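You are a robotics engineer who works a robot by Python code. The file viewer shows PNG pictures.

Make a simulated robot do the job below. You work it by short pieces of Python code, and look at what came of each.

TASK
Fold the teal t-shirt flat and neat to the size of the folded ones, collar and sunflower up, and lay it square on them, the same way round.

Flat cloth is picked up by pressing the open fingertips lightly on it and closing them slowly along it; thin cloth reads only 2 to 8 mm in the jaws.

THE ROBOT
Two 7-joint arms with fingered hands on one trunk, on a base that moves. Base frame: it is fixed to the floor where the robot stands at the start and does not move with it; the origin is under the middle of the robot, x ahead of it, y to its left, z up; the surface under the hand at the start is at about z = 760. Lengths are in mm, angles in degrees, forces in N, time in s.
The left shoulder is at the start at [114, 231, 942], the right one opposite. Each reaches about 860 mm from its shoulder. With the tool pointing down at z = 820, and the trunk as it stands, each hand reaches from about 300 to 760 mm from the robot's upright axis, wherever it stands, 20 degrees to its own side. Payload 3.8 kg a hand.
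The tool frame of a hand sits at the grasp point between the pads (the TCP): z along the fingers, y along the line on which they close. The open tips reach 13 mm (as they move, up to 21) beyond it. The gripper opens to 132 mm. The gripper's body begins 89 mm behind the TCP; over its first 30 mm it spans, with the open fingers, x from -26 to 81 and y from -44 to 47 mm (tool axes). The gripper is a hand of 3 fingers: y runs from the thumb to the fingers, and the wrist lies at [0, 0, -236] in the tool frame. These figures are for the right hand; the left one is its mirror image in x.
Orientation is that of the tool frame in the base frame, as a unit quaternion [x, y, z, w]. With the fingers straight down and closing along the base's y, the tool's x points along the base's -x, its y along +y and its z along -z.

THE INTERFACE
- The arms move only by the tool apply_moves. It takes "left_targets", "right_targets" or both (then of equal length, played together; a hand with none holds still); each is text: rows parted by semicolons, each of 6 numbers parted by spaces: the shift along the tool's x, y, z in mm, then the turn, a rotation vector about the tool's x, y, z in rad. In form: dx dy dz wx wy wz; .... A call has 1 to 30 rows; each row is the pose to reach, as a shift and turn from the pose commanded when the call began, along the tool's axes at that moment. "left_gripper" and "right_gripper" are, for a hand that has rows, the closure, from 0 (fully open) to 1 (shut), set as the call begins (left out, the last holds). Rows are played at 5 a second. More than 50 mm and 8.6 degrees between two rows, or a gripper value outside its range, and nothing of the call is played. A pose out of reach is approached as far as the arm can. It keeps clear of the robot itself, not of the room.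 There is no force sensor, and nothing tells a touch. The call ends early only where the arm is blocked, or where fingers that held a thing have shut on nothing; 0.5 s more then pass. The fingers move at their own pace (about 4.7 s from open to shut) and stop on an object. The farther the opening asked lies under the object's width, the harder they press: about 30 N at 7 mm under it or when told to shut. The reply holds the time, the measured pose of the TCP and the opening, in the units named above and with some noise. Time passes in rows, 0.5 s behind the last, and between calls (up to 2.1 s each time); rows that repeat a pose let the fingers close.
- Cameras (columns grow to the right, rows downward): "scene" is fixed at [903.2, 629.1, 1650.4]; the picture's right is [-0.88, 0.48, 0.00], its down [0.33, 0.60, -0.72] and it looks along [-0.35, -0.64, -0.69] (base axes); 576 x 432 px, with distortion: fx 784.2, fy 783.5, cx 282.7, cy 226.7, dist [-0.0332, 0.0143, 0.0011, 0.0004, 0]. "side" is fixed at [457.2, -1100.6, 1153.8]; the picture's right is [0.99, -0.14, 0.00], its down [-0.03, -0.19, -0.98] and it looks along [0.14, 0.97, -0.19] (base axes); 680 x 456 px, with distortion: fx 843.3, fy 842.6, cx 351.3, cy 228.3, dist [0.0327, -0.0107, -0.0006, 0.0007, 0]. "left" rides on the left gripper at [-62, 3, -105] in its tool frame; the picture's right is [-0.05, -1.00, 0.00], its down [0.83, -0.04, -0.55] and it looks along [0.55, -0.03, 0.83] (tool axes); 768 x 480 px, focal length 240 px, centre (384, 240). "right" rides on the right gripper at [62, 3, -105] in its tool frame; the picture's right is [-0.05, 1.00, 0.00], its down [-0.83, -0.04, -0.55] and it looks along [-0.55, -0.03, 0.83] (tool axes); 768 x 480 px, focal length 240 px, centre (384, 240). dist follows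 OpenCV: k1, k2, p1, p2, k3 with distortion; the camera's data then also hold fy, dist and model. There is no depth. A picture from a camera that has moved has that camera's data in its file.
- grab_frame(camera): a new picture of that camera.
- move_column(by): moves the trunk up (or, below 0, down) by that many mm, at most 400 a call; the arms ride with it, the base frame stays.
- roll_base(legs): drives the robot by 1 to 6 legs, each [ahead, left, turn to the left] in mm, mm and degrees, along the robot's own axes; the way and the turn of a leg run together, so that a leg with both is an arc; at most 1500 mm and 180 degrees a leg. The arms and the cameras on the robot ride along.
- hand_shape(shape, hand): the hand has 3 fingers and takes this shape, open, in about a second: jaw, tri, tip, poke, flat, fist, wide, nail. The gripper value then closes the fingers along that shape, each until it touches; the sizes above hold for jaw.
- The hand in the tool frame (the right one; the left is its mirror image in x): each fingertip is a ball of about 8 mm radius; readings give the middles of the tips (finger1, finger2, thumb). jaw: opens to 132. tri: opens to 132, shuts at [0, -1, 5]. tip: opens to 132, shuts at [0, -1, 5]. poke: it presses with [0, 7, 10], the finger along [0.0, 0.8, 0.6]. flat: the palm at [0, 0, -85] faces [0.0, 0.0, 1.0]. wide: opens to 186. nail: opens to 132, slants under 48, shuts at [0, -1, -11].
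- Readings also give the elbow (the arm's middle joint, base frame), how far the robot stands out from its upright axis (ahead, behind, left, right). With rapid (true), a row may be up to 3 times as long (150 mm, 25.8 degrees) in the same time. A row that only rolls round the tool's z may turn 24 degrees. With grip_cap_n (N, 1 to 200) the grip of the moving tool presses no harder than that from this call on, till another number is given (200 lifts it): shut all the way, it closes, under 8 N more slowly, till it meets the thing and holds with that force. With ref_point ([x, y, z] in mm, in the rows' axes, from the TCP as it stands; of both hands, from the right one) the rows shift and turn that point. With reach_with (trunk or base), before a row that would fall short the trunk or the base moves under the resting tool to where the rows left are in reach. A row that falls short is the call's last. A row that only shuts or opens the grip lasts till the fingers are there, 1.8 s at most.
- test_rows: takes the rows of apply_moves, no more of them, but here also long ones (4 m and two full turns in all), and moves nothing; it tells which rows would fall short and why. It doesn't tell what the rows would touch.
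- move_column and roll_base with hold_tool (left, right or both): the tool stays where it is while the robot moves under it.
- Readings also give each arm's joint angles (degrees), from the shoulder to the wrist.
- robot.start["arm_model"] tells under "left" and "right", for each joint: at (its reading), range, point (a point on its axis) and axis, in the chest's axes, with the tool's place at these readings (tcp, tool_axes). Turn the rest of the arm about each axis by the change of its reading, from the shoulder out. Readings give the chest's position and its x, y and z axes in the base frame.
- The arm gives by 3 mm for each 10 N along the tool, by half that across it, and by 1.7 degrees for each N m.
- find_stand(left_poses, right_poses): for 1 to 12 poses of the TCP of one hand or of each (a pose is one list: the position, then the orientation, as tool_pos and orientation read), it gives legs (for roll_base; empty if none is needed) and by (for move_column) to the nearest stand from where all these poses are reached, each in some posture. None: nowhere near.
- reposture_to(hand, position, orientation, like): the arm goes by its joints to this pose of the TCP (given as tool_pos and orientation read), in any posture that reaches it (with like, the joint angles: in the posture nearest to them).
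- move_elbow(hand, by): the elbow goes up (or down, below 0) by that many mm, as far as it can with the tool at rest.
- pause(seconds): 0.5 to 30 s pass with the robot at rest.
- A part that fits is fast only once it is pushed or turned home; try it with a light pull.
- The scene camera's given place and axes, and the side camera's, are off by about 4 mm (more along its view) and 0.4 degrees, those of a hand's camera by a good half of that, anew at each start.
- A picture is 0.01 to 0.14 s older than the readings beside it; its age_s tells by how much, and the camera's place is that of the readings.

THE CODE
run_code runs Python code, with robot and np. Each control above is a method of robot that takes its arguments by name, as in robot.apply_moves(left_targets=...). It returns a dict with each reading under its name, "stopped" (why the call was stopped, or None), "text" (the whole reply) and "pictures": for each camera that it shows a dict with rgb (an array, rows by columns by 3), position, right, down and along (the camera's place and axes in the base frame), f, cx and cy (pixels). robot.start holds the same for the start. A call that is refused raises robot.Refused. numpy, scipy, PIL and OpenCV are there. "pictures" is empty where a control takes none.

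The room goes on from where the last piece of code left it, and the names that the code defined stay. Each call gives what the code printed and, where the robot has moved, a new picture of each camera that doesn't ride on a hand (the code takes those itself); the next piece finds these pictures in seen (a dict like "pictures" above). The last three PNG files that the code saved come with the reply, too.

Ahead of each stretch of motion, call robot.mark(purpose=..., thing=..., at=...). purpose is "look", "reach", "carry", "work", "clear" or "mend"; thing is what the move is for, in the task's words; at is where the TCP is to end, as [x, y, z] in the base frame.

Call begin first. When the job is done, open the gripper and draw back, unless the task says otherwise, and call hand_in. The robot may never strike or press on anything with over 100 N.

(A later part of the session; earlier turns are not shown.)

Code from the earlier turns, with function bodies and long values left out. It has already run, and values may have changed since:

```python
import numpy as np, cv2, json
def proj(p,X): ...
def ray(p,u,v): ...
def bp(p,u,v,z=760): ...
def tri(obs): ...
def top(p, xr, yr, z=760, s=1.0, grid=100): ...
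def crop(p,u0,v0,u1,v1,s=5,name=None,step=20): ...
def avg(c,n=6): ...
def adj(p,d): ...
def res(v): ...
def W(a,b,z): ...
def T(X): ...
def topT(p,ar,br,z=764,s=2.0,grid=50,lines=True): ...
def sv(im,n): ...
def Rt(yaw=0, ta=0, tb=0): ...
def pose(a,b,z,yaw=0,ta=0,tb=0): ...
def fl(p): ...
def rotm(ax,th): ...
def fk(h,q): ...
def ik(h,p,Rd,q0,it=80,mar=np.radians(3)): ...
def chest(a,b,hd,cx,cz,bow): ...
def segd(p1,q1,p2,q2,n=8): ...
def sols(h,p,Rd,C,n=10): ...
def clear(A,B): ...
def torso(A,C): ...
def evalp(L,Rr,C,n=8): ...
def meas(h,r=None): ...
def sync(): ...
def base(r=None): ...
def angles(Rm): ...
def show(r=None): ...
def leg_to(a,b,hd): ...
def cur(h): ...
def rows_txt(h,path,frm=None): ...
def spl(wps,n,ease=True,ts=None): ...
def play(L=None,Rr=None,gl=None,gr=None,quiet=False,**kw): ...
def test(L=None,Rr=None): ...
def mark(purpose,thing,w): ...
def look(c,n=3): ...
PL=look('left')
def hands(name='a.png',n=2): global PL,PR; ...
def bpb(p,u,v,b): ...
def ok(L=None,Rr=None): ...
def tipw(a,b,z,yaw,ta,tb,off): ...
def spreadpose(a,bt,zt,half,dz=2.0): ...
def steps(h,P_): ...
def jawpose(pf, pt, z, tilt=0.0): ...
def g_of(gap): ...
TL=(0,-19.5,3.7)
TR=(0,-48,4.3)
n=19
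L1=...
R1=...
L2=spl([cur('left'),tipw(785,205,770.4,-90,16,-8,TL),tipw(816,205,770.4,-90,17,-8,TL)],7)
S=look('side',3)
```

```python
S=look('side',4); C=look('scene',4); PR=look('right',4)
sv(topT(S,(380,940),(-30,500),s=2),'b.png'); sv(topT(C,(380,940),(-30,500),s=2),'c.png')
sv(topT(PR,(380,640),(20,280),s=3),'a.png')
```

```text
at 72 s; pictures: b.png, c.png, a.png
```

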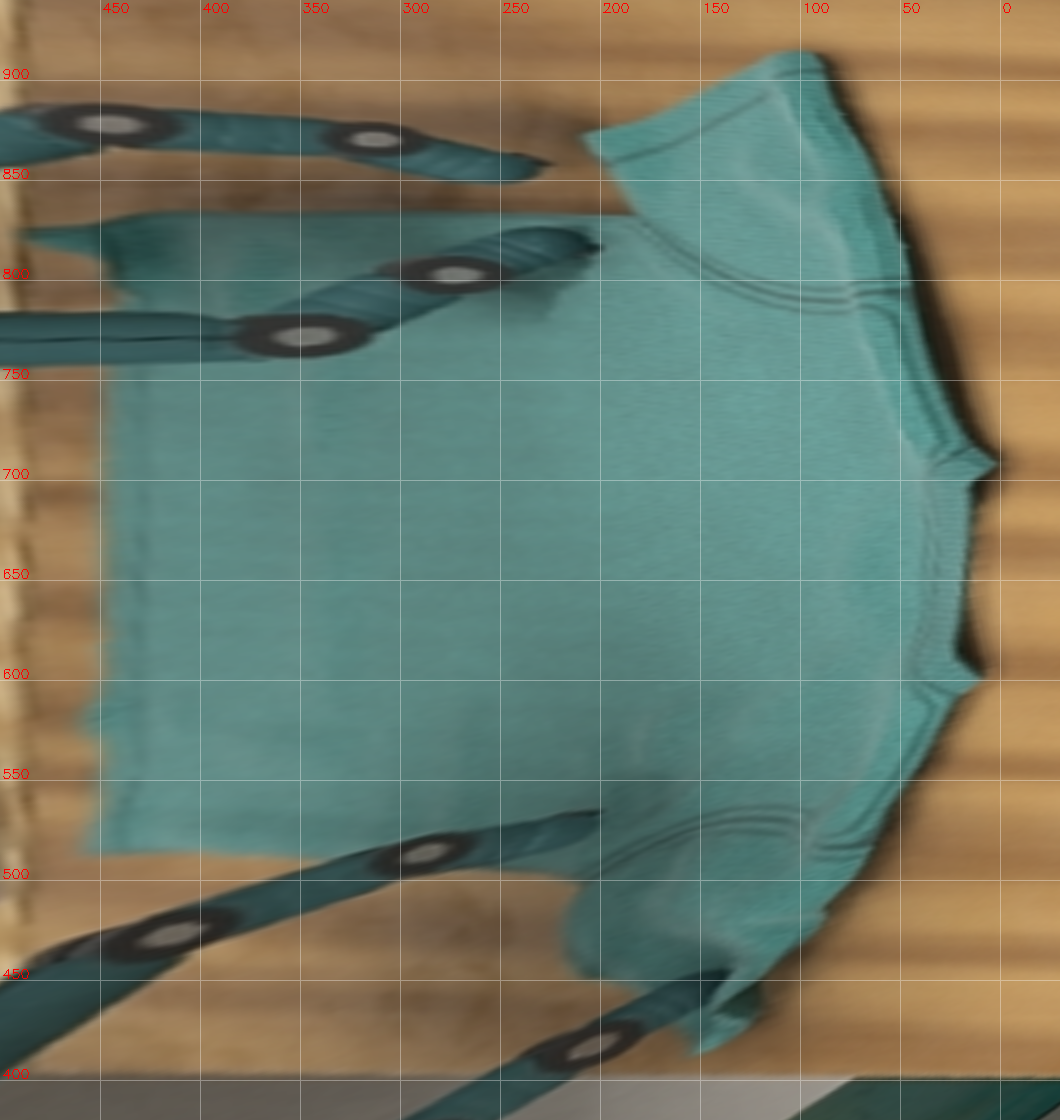

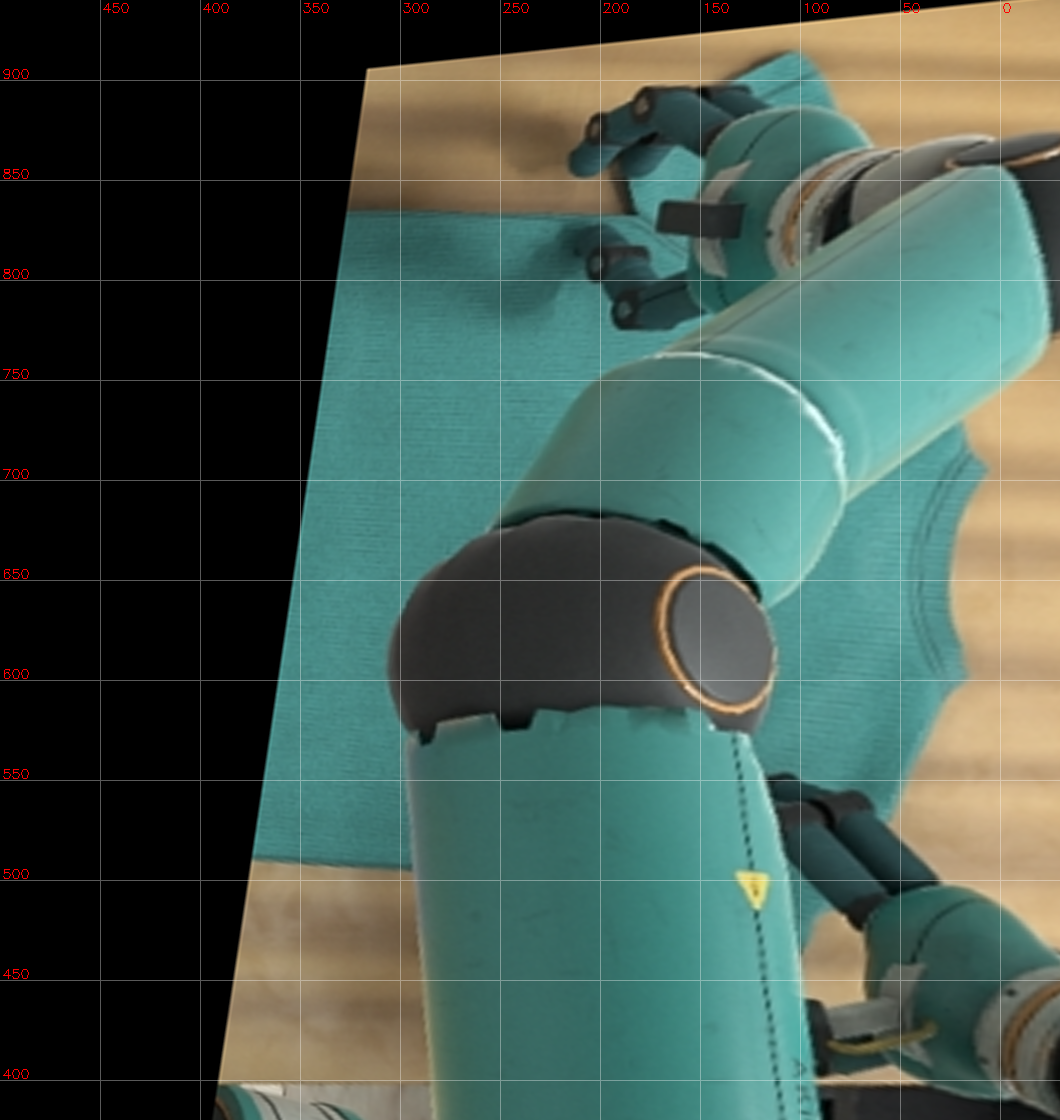

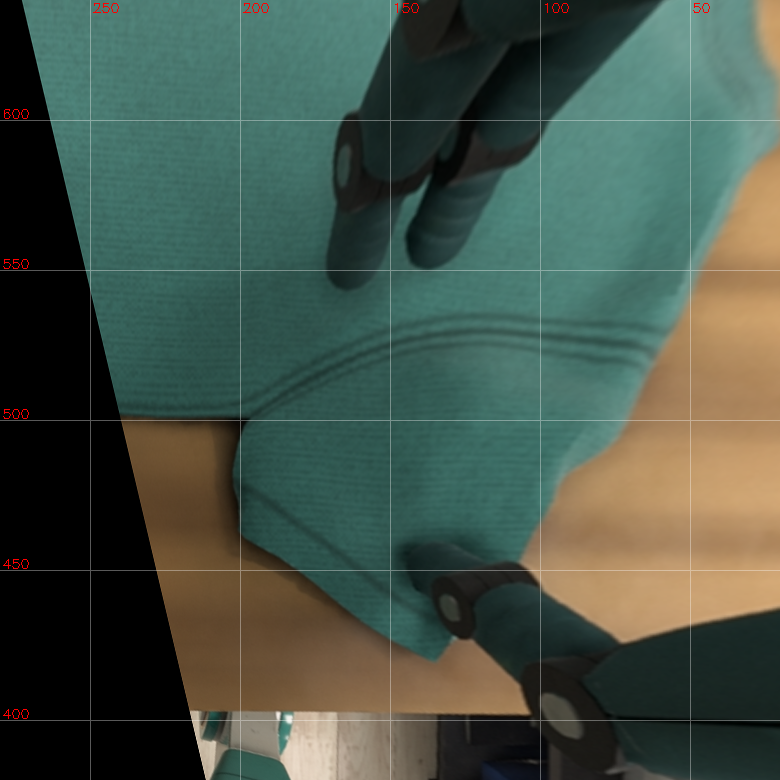

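```python
n=15
L1=spl([cur('left'),(826,210,815,-90,16,-8),(660,340,850,-90,8,-3),(530,424,805,-90,1.5,0)],n,ts=[0,1,4.2,7])
R1=spl([cur('right'),(490,148,812,-78,10,0),(446,135,808,-90,1.5,0)],n,ts=[0,1,4])
print(steps('left',L1),steps('right',R1))
if ok(L1,R1):
    mark('reach','near sleeve and hem corner of the teal t-shirt',(443,134,776))
    play(L1,R1,gr=g_of(22))
    hands('a.png',3); sv(np.hstack([topT(PL,(460,660),(330,500),s=4),topT(PR,(390,590),(40,230),s=4)]),'b.png')
    S=look('side',3); crop(S,200,260,620,440,4,'c.png')
```

```text
(np.float64(49.4), np.float64(2.1)) (np.float64(8.1), np.float64(1.6))
every row is in reach
t 75.5 stopped None base [210.6 263.  -10.2] chest [ 213.  267. 1162.] bow 13.6 [-456.0, 25.0]
  left [530.  424.2 804.9] [-90.1   1.7  -0.1] err [ 0.   0.2 -0.1] gap 19.1 tips [[-11.7, 18.9, 6.0], [11.8, 19.5, 6.3], [-0.2, -17.9, 4.1]] 
     q [78.4, 72.3, -90.8, 140.0, -116.7, 70.9, -79.9] elb [ 544.  702. 1151.]
  right [445.8 135.  808.2] [-89.9   1.5   0.2] err [-0.2 -0.   0.2] gap 22.1 tips [[12.2, 18.9, 4.5], [-12.4, 19.5, 4.8], [0.5, -20.1, 4.3]] 
     q [101.2, 43.2, -107.6, 137.4, 65.2, -64.5, 110.2] elb [ 502. -122. 1185.]
at 76 s; pictures: scene, side, a.png, b.png, c.png
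```

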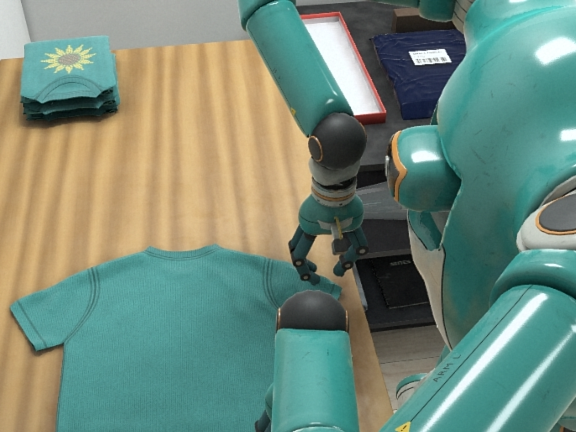

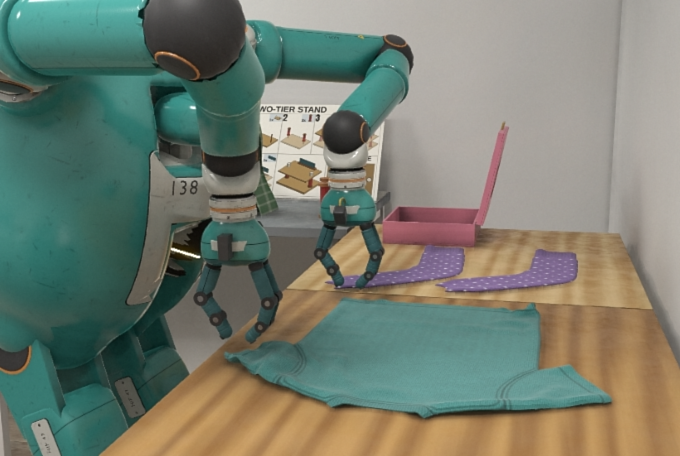

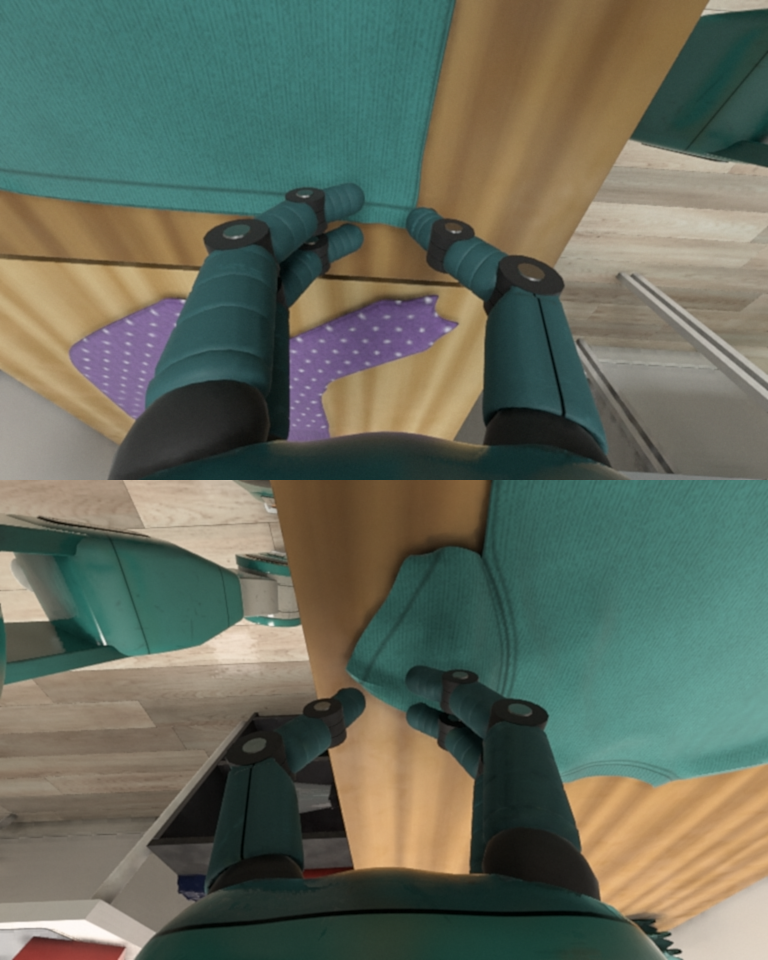

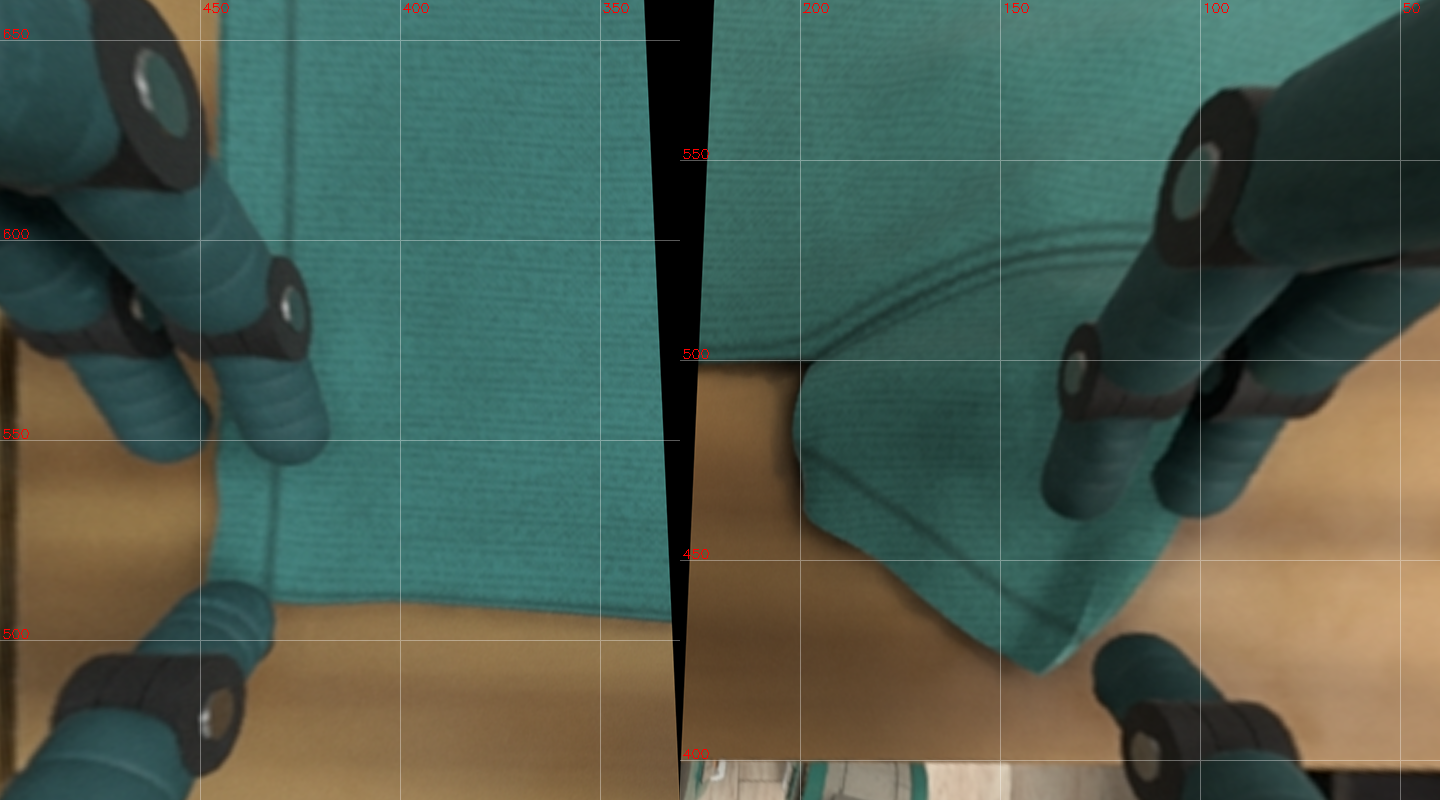

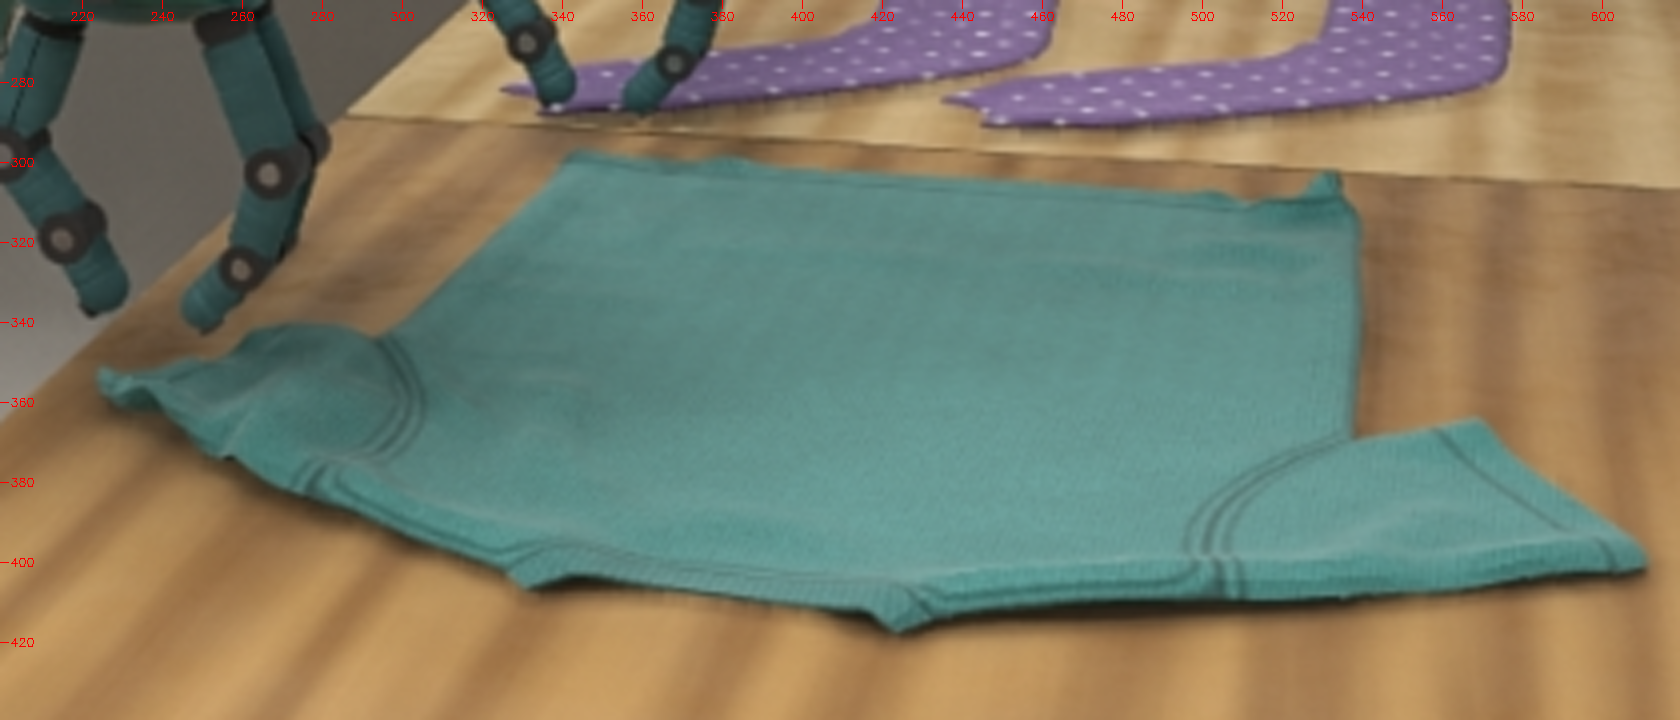

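```python
n=4
play(spl([cur('left'),(525.5,425,772.5,-90,1.5,0)],n),spl([cur('right'),(445.5,140,774,-90,1.2,0)],n))
play([cur('left')]*5,[cur('right')]*5,gl=1,gr=1)
hands('a.png',3); S=look('side',3); crop(S,200,260,620,440,4,'c.png')
```

```text
t 76.6 stopped None base [210.7 263.1 -10.2] chest [ 213.  267. 1161.] bow 13.7 [-456.0, 25.0]
  left [526.1 424.9 774.6] [-90.2   1.7  -0.1] err [ 0.6 -0.1  2.1] gap 19.3 tips [[-12.3, 17.6, 5.5], [12.0, 18.4, 4.7], [-0.2, -17.9, 4.1]] 
     q [75.8, 69.8, -93.8, 137.7, -122.3, 69.0, -78.4] elb [ 546.  697. 1133.]
  right [445.7 139.1 776.9] [-89.8   1.5   0.1] err [ 0.2 -0.9  2.9] gap 22.8 tips [[12.2, 18.9, 4.5], [-12.4, 19.5, 4.8], [0.7, -19.1, 4.0]] 
     q [97.3, 40.4, -109.3, 134.0, 60.7, -64.4, 110.8] elb [ 506. -116. 1156.]
t 79.4 stopped None base [210.7 263.1 -10.2] chest [ 213.  267. 1161.] bow 13.8 [-456.0, 25.0]
  left [526.6 424.8 774.7] [-90.2   1.9  -0.2] err [ 1.1 -0.2  2.2] gap 0.0 tips [[-12.6, 4.2, 5.5], [11.6, 7.3, 5.2], [0.0, -2.0, 4.0]] 
     q [75.9, 70.0, -93.7, 137.7, -122.3, 68.9, -78.5] elb [ 545.  697. 1133.]
  right [445.5 140.1 776.9] [-89.8   1.6   0.1] err [-0.   0.1  2.9] gap 0.0 tips [[11.7, 4.4, 4.9], [-11.8, 4.8, 4.7], [0.6, -7.0, 4.0]] 
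     q [97.3, 40.2, -109.2, 134.0, 60.6, -64.5, 111.0] elb [ 507. -114. 1156.]
at 79 s; pictures: scene, side, a.png, c.png
```

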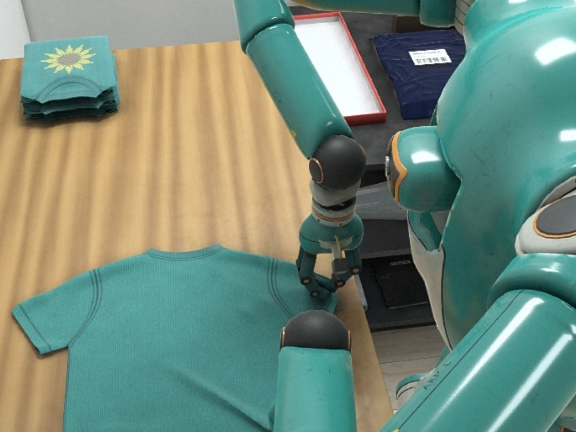

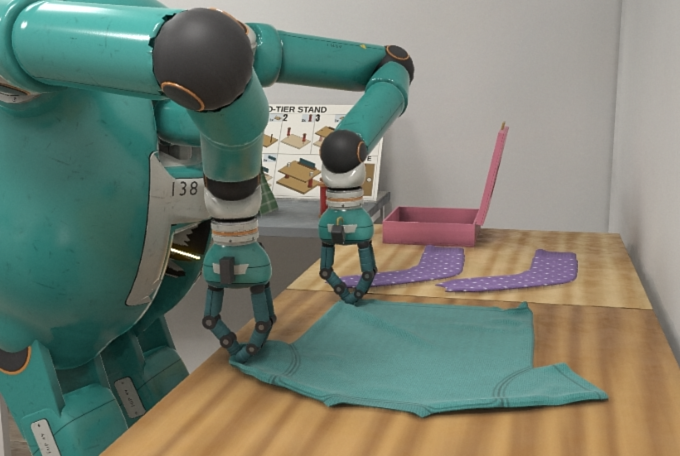

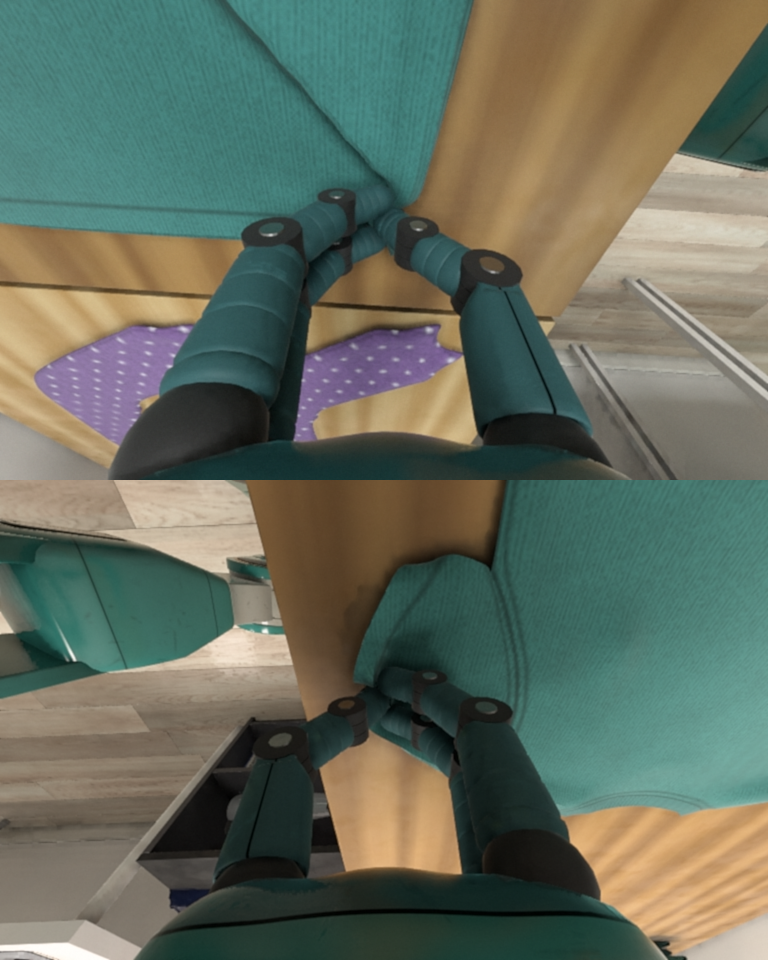

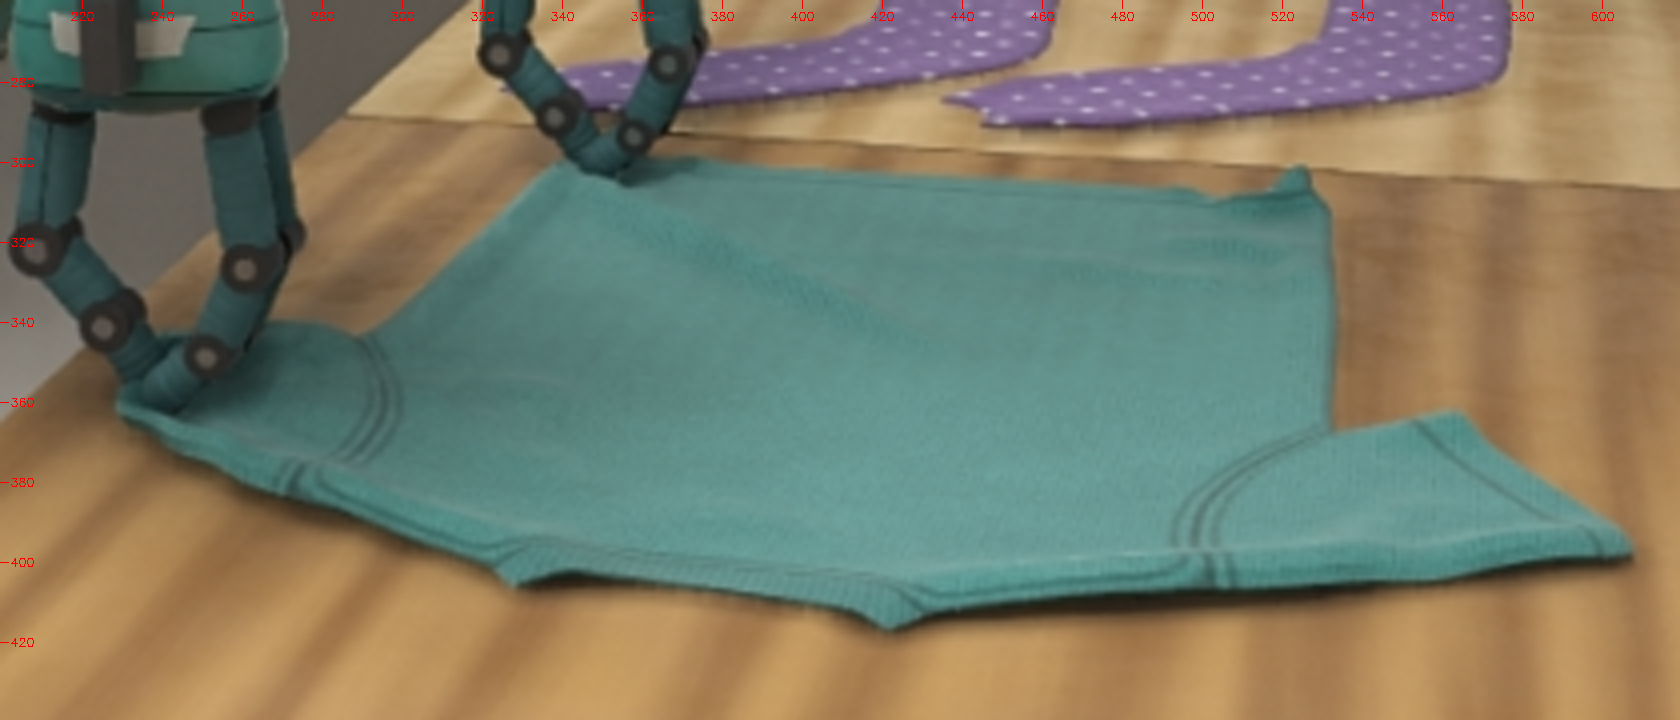

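```python
def arc(p0,p1,H,th):
    p0=np.array(p0,float);p1=np.array(p1,float); out=[]
    for t in np.radians(th):
        s=(1-np.cos(t))/2; w=p0+(p1-p0)*s; w[2]+=H*np.sin(t); out.append(w)
    return np.array(out)
LA=((526,425,775,-90,1.5,0),(621,422,783,-90,0,0),42); RA=((445.5,140,777,-90,1.2,0),(686,131,786,-90,0,0),106)
th=[6,15,26,37,46]
mark('work','fold the near side of the teal t-shirt in',RA[1])
play(arc(*LA,th),arc(*RA,th))
hands('a.png',3); S=look('side',3); crop(S,200,240,620,440,4,'c.png')
```

```text
t 80.9 stopped None base [210.7 263.1 -10.2] chest [ 213.  267. 1161.] bow 13.8 [-456.0, 25.0]
  left [540.3 424.5 806.6] [-90.    1.1  -0.1] err [-0.2 -0.   0.2] gap 0.0 tips [[-12.6, 4.2, 5.5], [11.9, 5.8, 5.2], [0.0, -2.0, 4.0]] 
     q [80.1, 72.7, -91.0, 138.2, -114.2, 69.8, -82.0] elb [ 545.  702. 1156.]
  right [481.6 138.6 855. ] [-89.8   1.   -0.1] err [-0.6 -0.   0.4] gap 0.0 tips [[11.7, 4.4, 4.9], [-11.8, 4.8, 4.7], [0.6, -7.0, 4.0]] 
     q [108.7, 46.6, -103.2, 134.1, 79.2, -63.7, 100.6] elb [ 496. -125. 1229.]
at 81 s; pictures: scene, side, a.png, c.png
```

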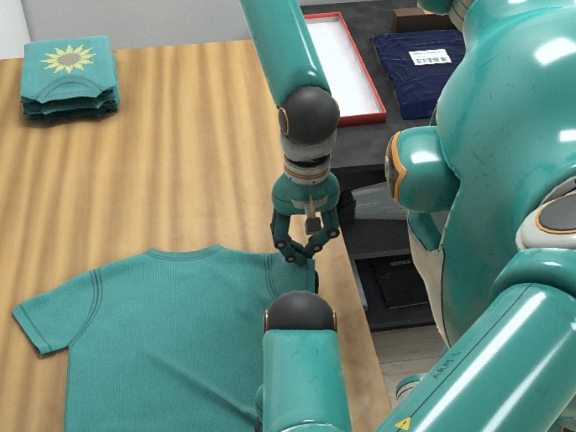

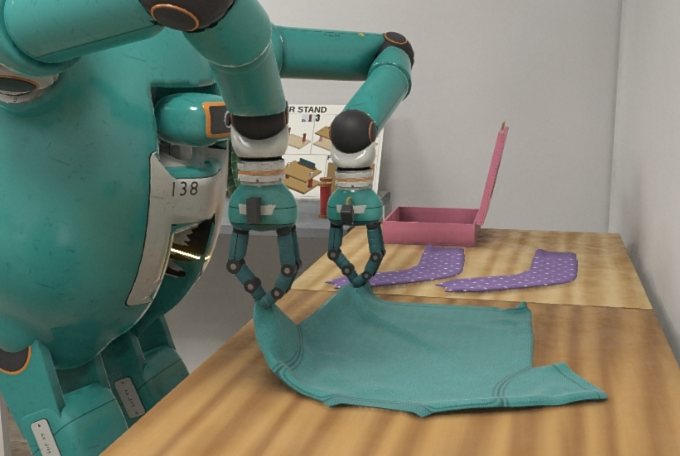

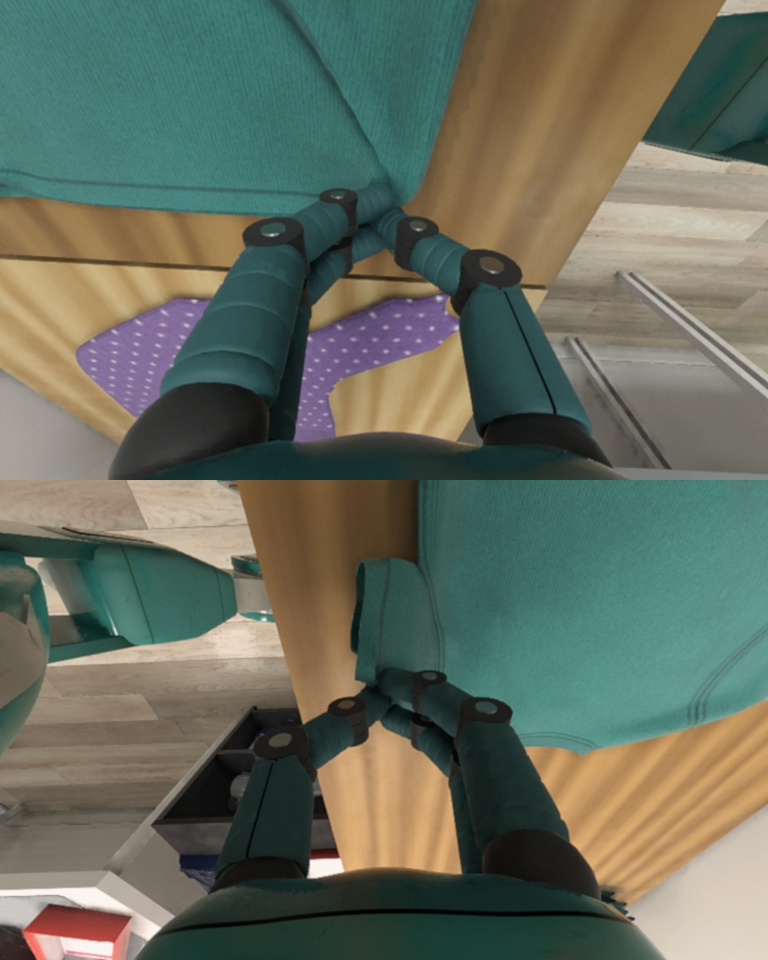

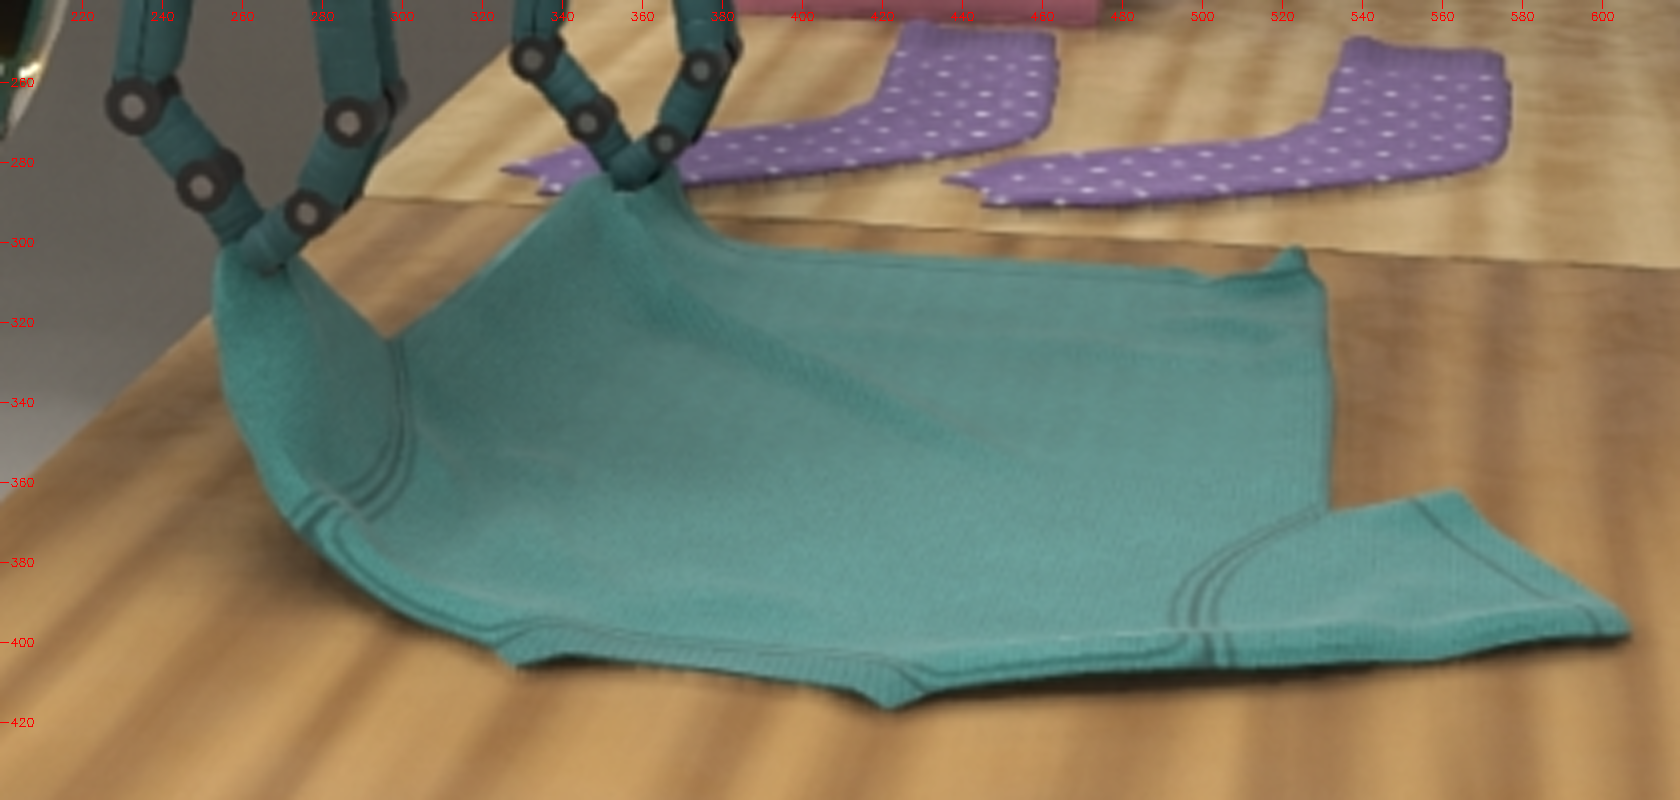

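```python
th=[54,64,75,86,97,108,119,130,141,151,160,166]
if ok(arc(*LA,th),arc(*RA,th)):
    play(arc(*LA,th),arc(*RA,th))
    hands('a.png',3); S=look('side',3); crop(S,240,240,640,440,4,'c.png')
    C=look('scene',3); sv(np.hstack([topT(S,(480,940),(-30,500),s=1.6),topT(C,(480,940),(-30,500),s=1.6)]),'b.png')
```

```text
every row is in reach
t 83.8 stopped None base [210.7 263.1 -10.2] chest [ 213.  267. 1161.] bow 13.8 [-456.0, 25.0]
  left [619.8 421.9 793.5] [-89.9   0.3  -0. ] err [ 0.2 -0.1  0.5] gap 0.0 tips [[-12.6, 4.2, 5.5], [11.9, 5.8, 5.2], [0.0, -2.0, 4.0]] 
     q [81.7, 69.6, -89.5, 121.1, -105.2, 66.7, -97.1] elb [ 556.  687. 1155.]
  right [682.1 130.5 811.4] [-89.9   0.3  -0.1] err [-0.3 -0.6 -0.1] gap 0.0 tips [[11.7, 4.4, 4.9], [-11.8, 4.8, 4.7], [0.6, -7.0, 4.0]] 
     q [102.3, 36.1, -100.8, 86.3, 95.3, -63.0, 59.6] elb [ 519.  -83. 1180.]
at 85 s; pictures: scene, side, a.png, c.png, b.png
```

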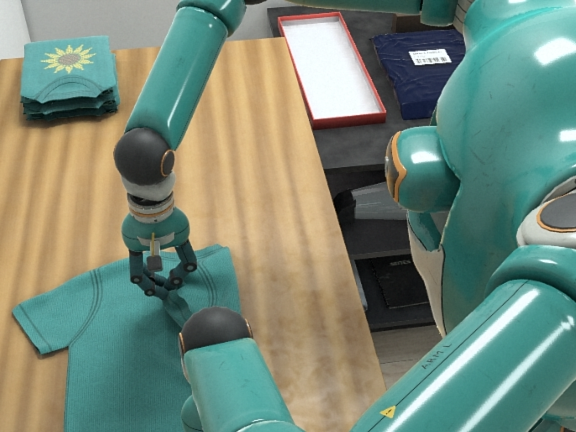

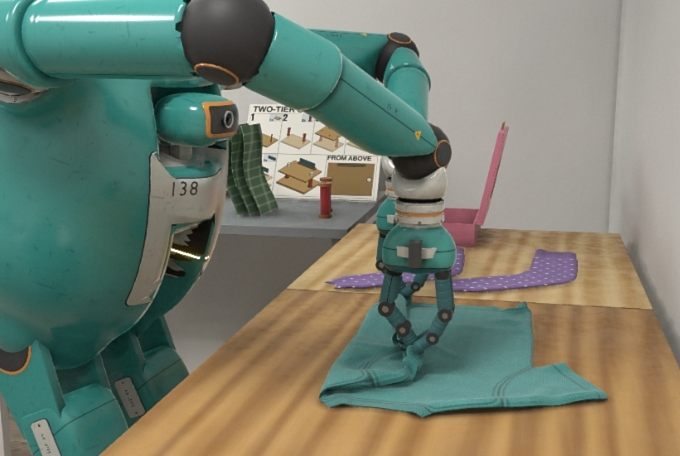

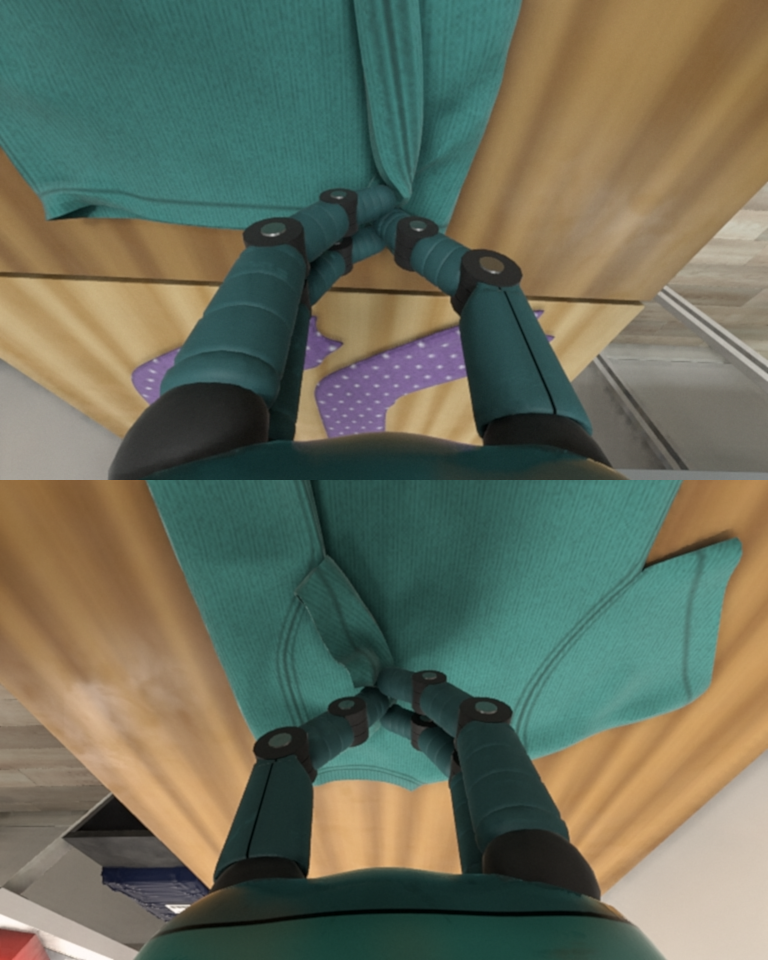

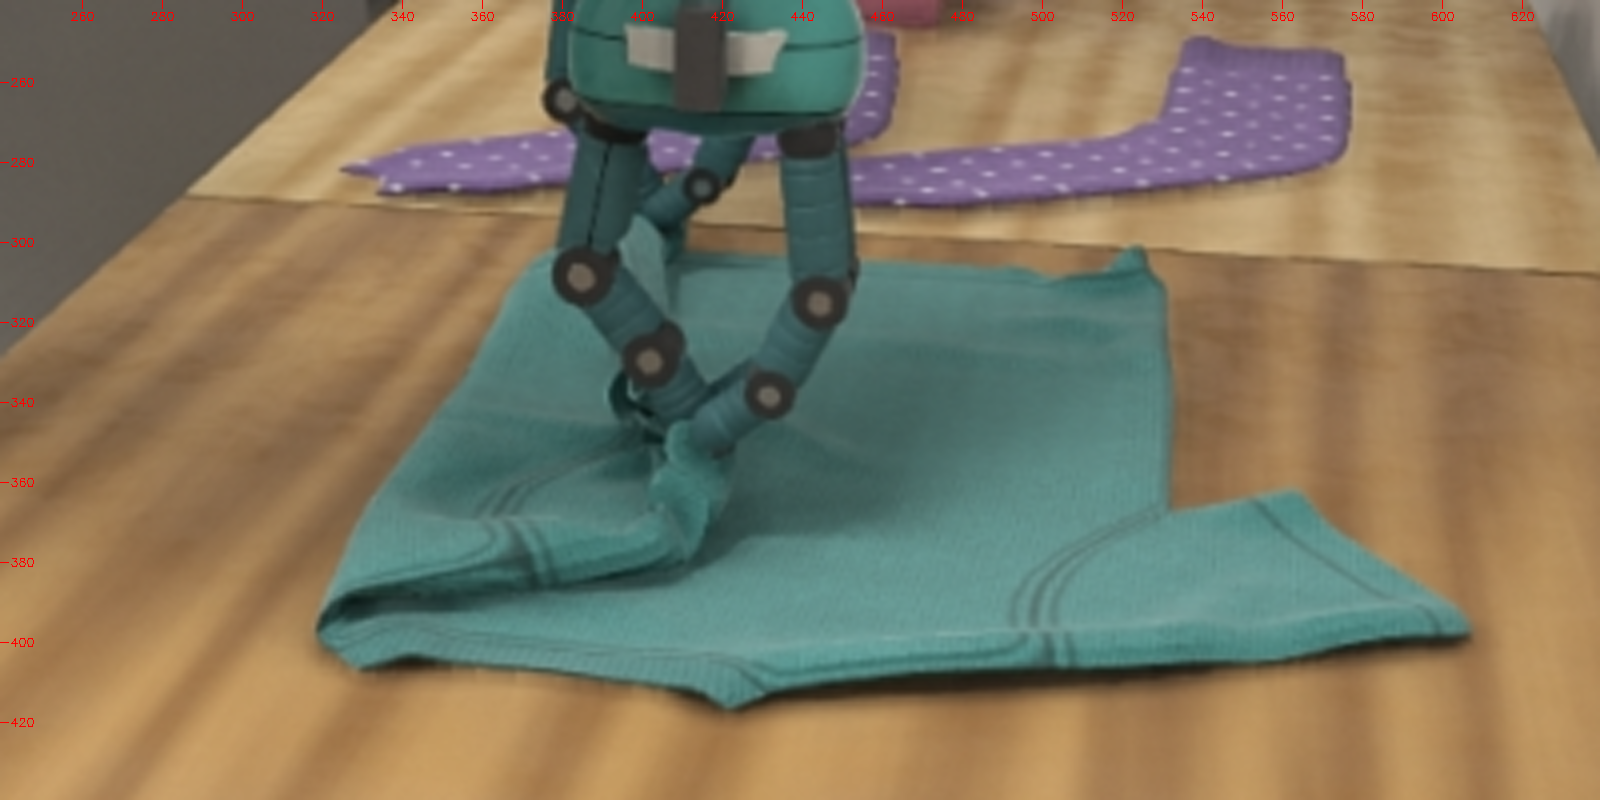

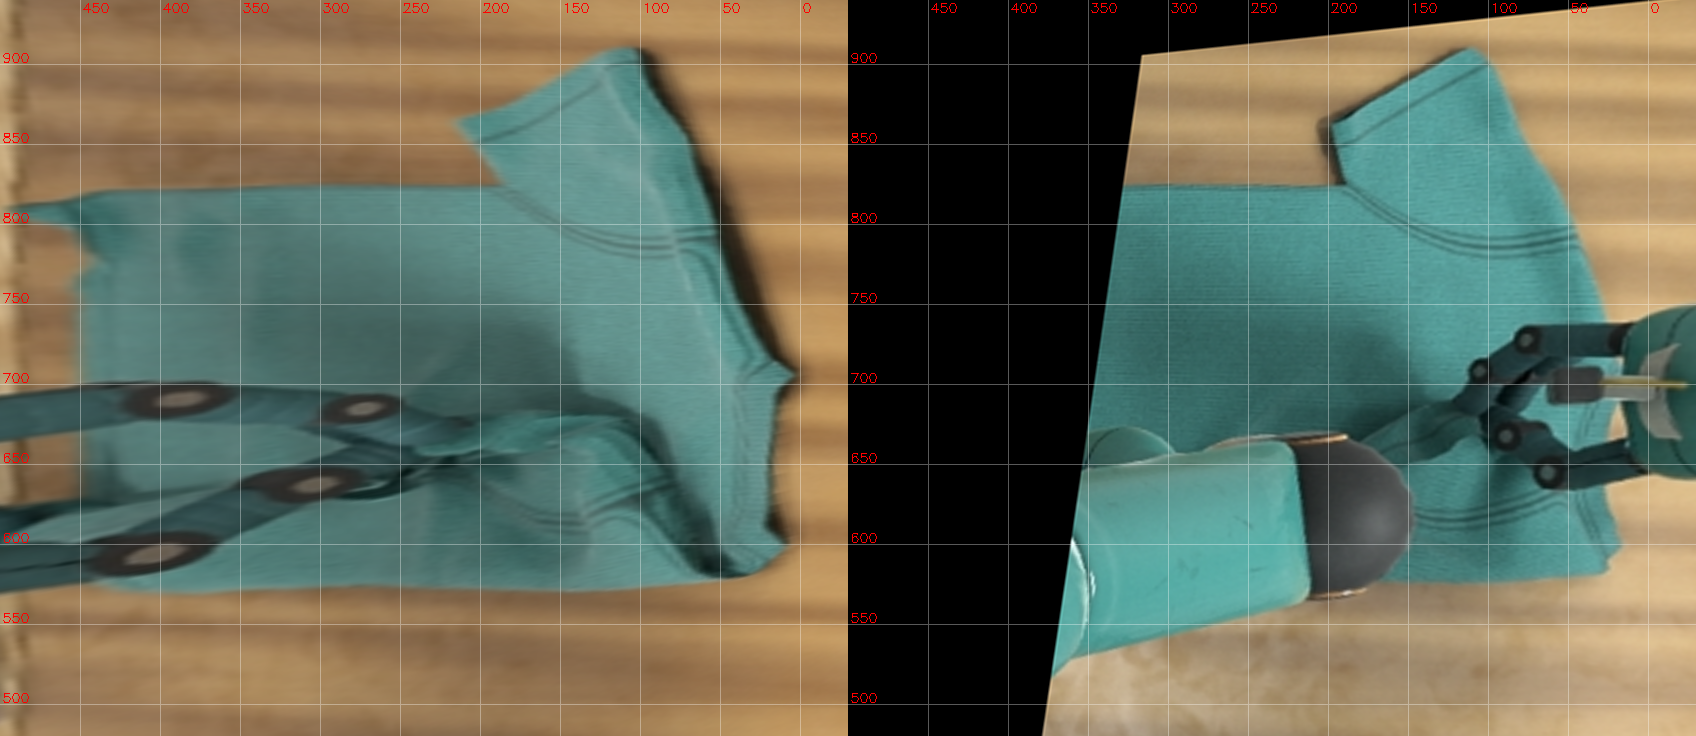

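```python
n=4
play(spl([cur('left'),(622,422,783,-90,-4,0)],n),spl([cur('right'),(696,131,787,-90,-4,0)],n),quiet=True)
mark('clear','near flap of the teal t-shirt',(735,131,860))
l=cur('left'); r_=cur('right')
D_=[(0,0),(2,0),(5,0),(9,1),(15,3),(23,8),(31,20),(36,40),(38,62)]
L=np.array([l+[da,0,dz,0,0,0] for da,dz in D_]); Rr=np.array([r_+[da,0,dz,0,0,0] for da,dz in D_])
play(L,Rr,gl=g_of(24),gr=g_of(26))
hands('a.png',3); S=look('side',3); crop(S,240,240,640,440,4,'c.png')
sv(np.hstack([topT(PL,(520,860),(280,480),z=768,s=3),topT(PR,(520,860),(0,280),z=768,s=3)]),'b.png')
```

```text
t 89.0 stopped None base [210.6 263.  -10.2] chest [ 213.  266. 1162.] bow 13.6 [-456.0, 25.0]
  left [660.2 422.  845. ] [-89.9  -3.7   0.1] err [ 0.2 -0.   0. ] gap 23.7 tips [[-12.1, 19.6, 5.2], [11.7, 19.4, 5.4], [0.5, -20.9, 3.9]] 
     q [87.9, 70.0, -86.6, 112.3, -90.2, 71.8, -109.0] elb [ 561.  679. 1182.]
  right [733.4 130.6 847.9] [-89.9  -4.    0.1] err [-0.6 -0.4 -1.1] gap 26.0 tips [[11.8, 21.2, 4.3], [-11.7, 21.4, 4.8], [0.3, -22.0, 3.7]] 
     q [103.0, 29.8, -96.2, 65.9, 105.0, -73.2, 43.9] elb [ 530.  -49. 1178.]
at 89 s; pictures: scene, side, a.png, c.png, b.png
```

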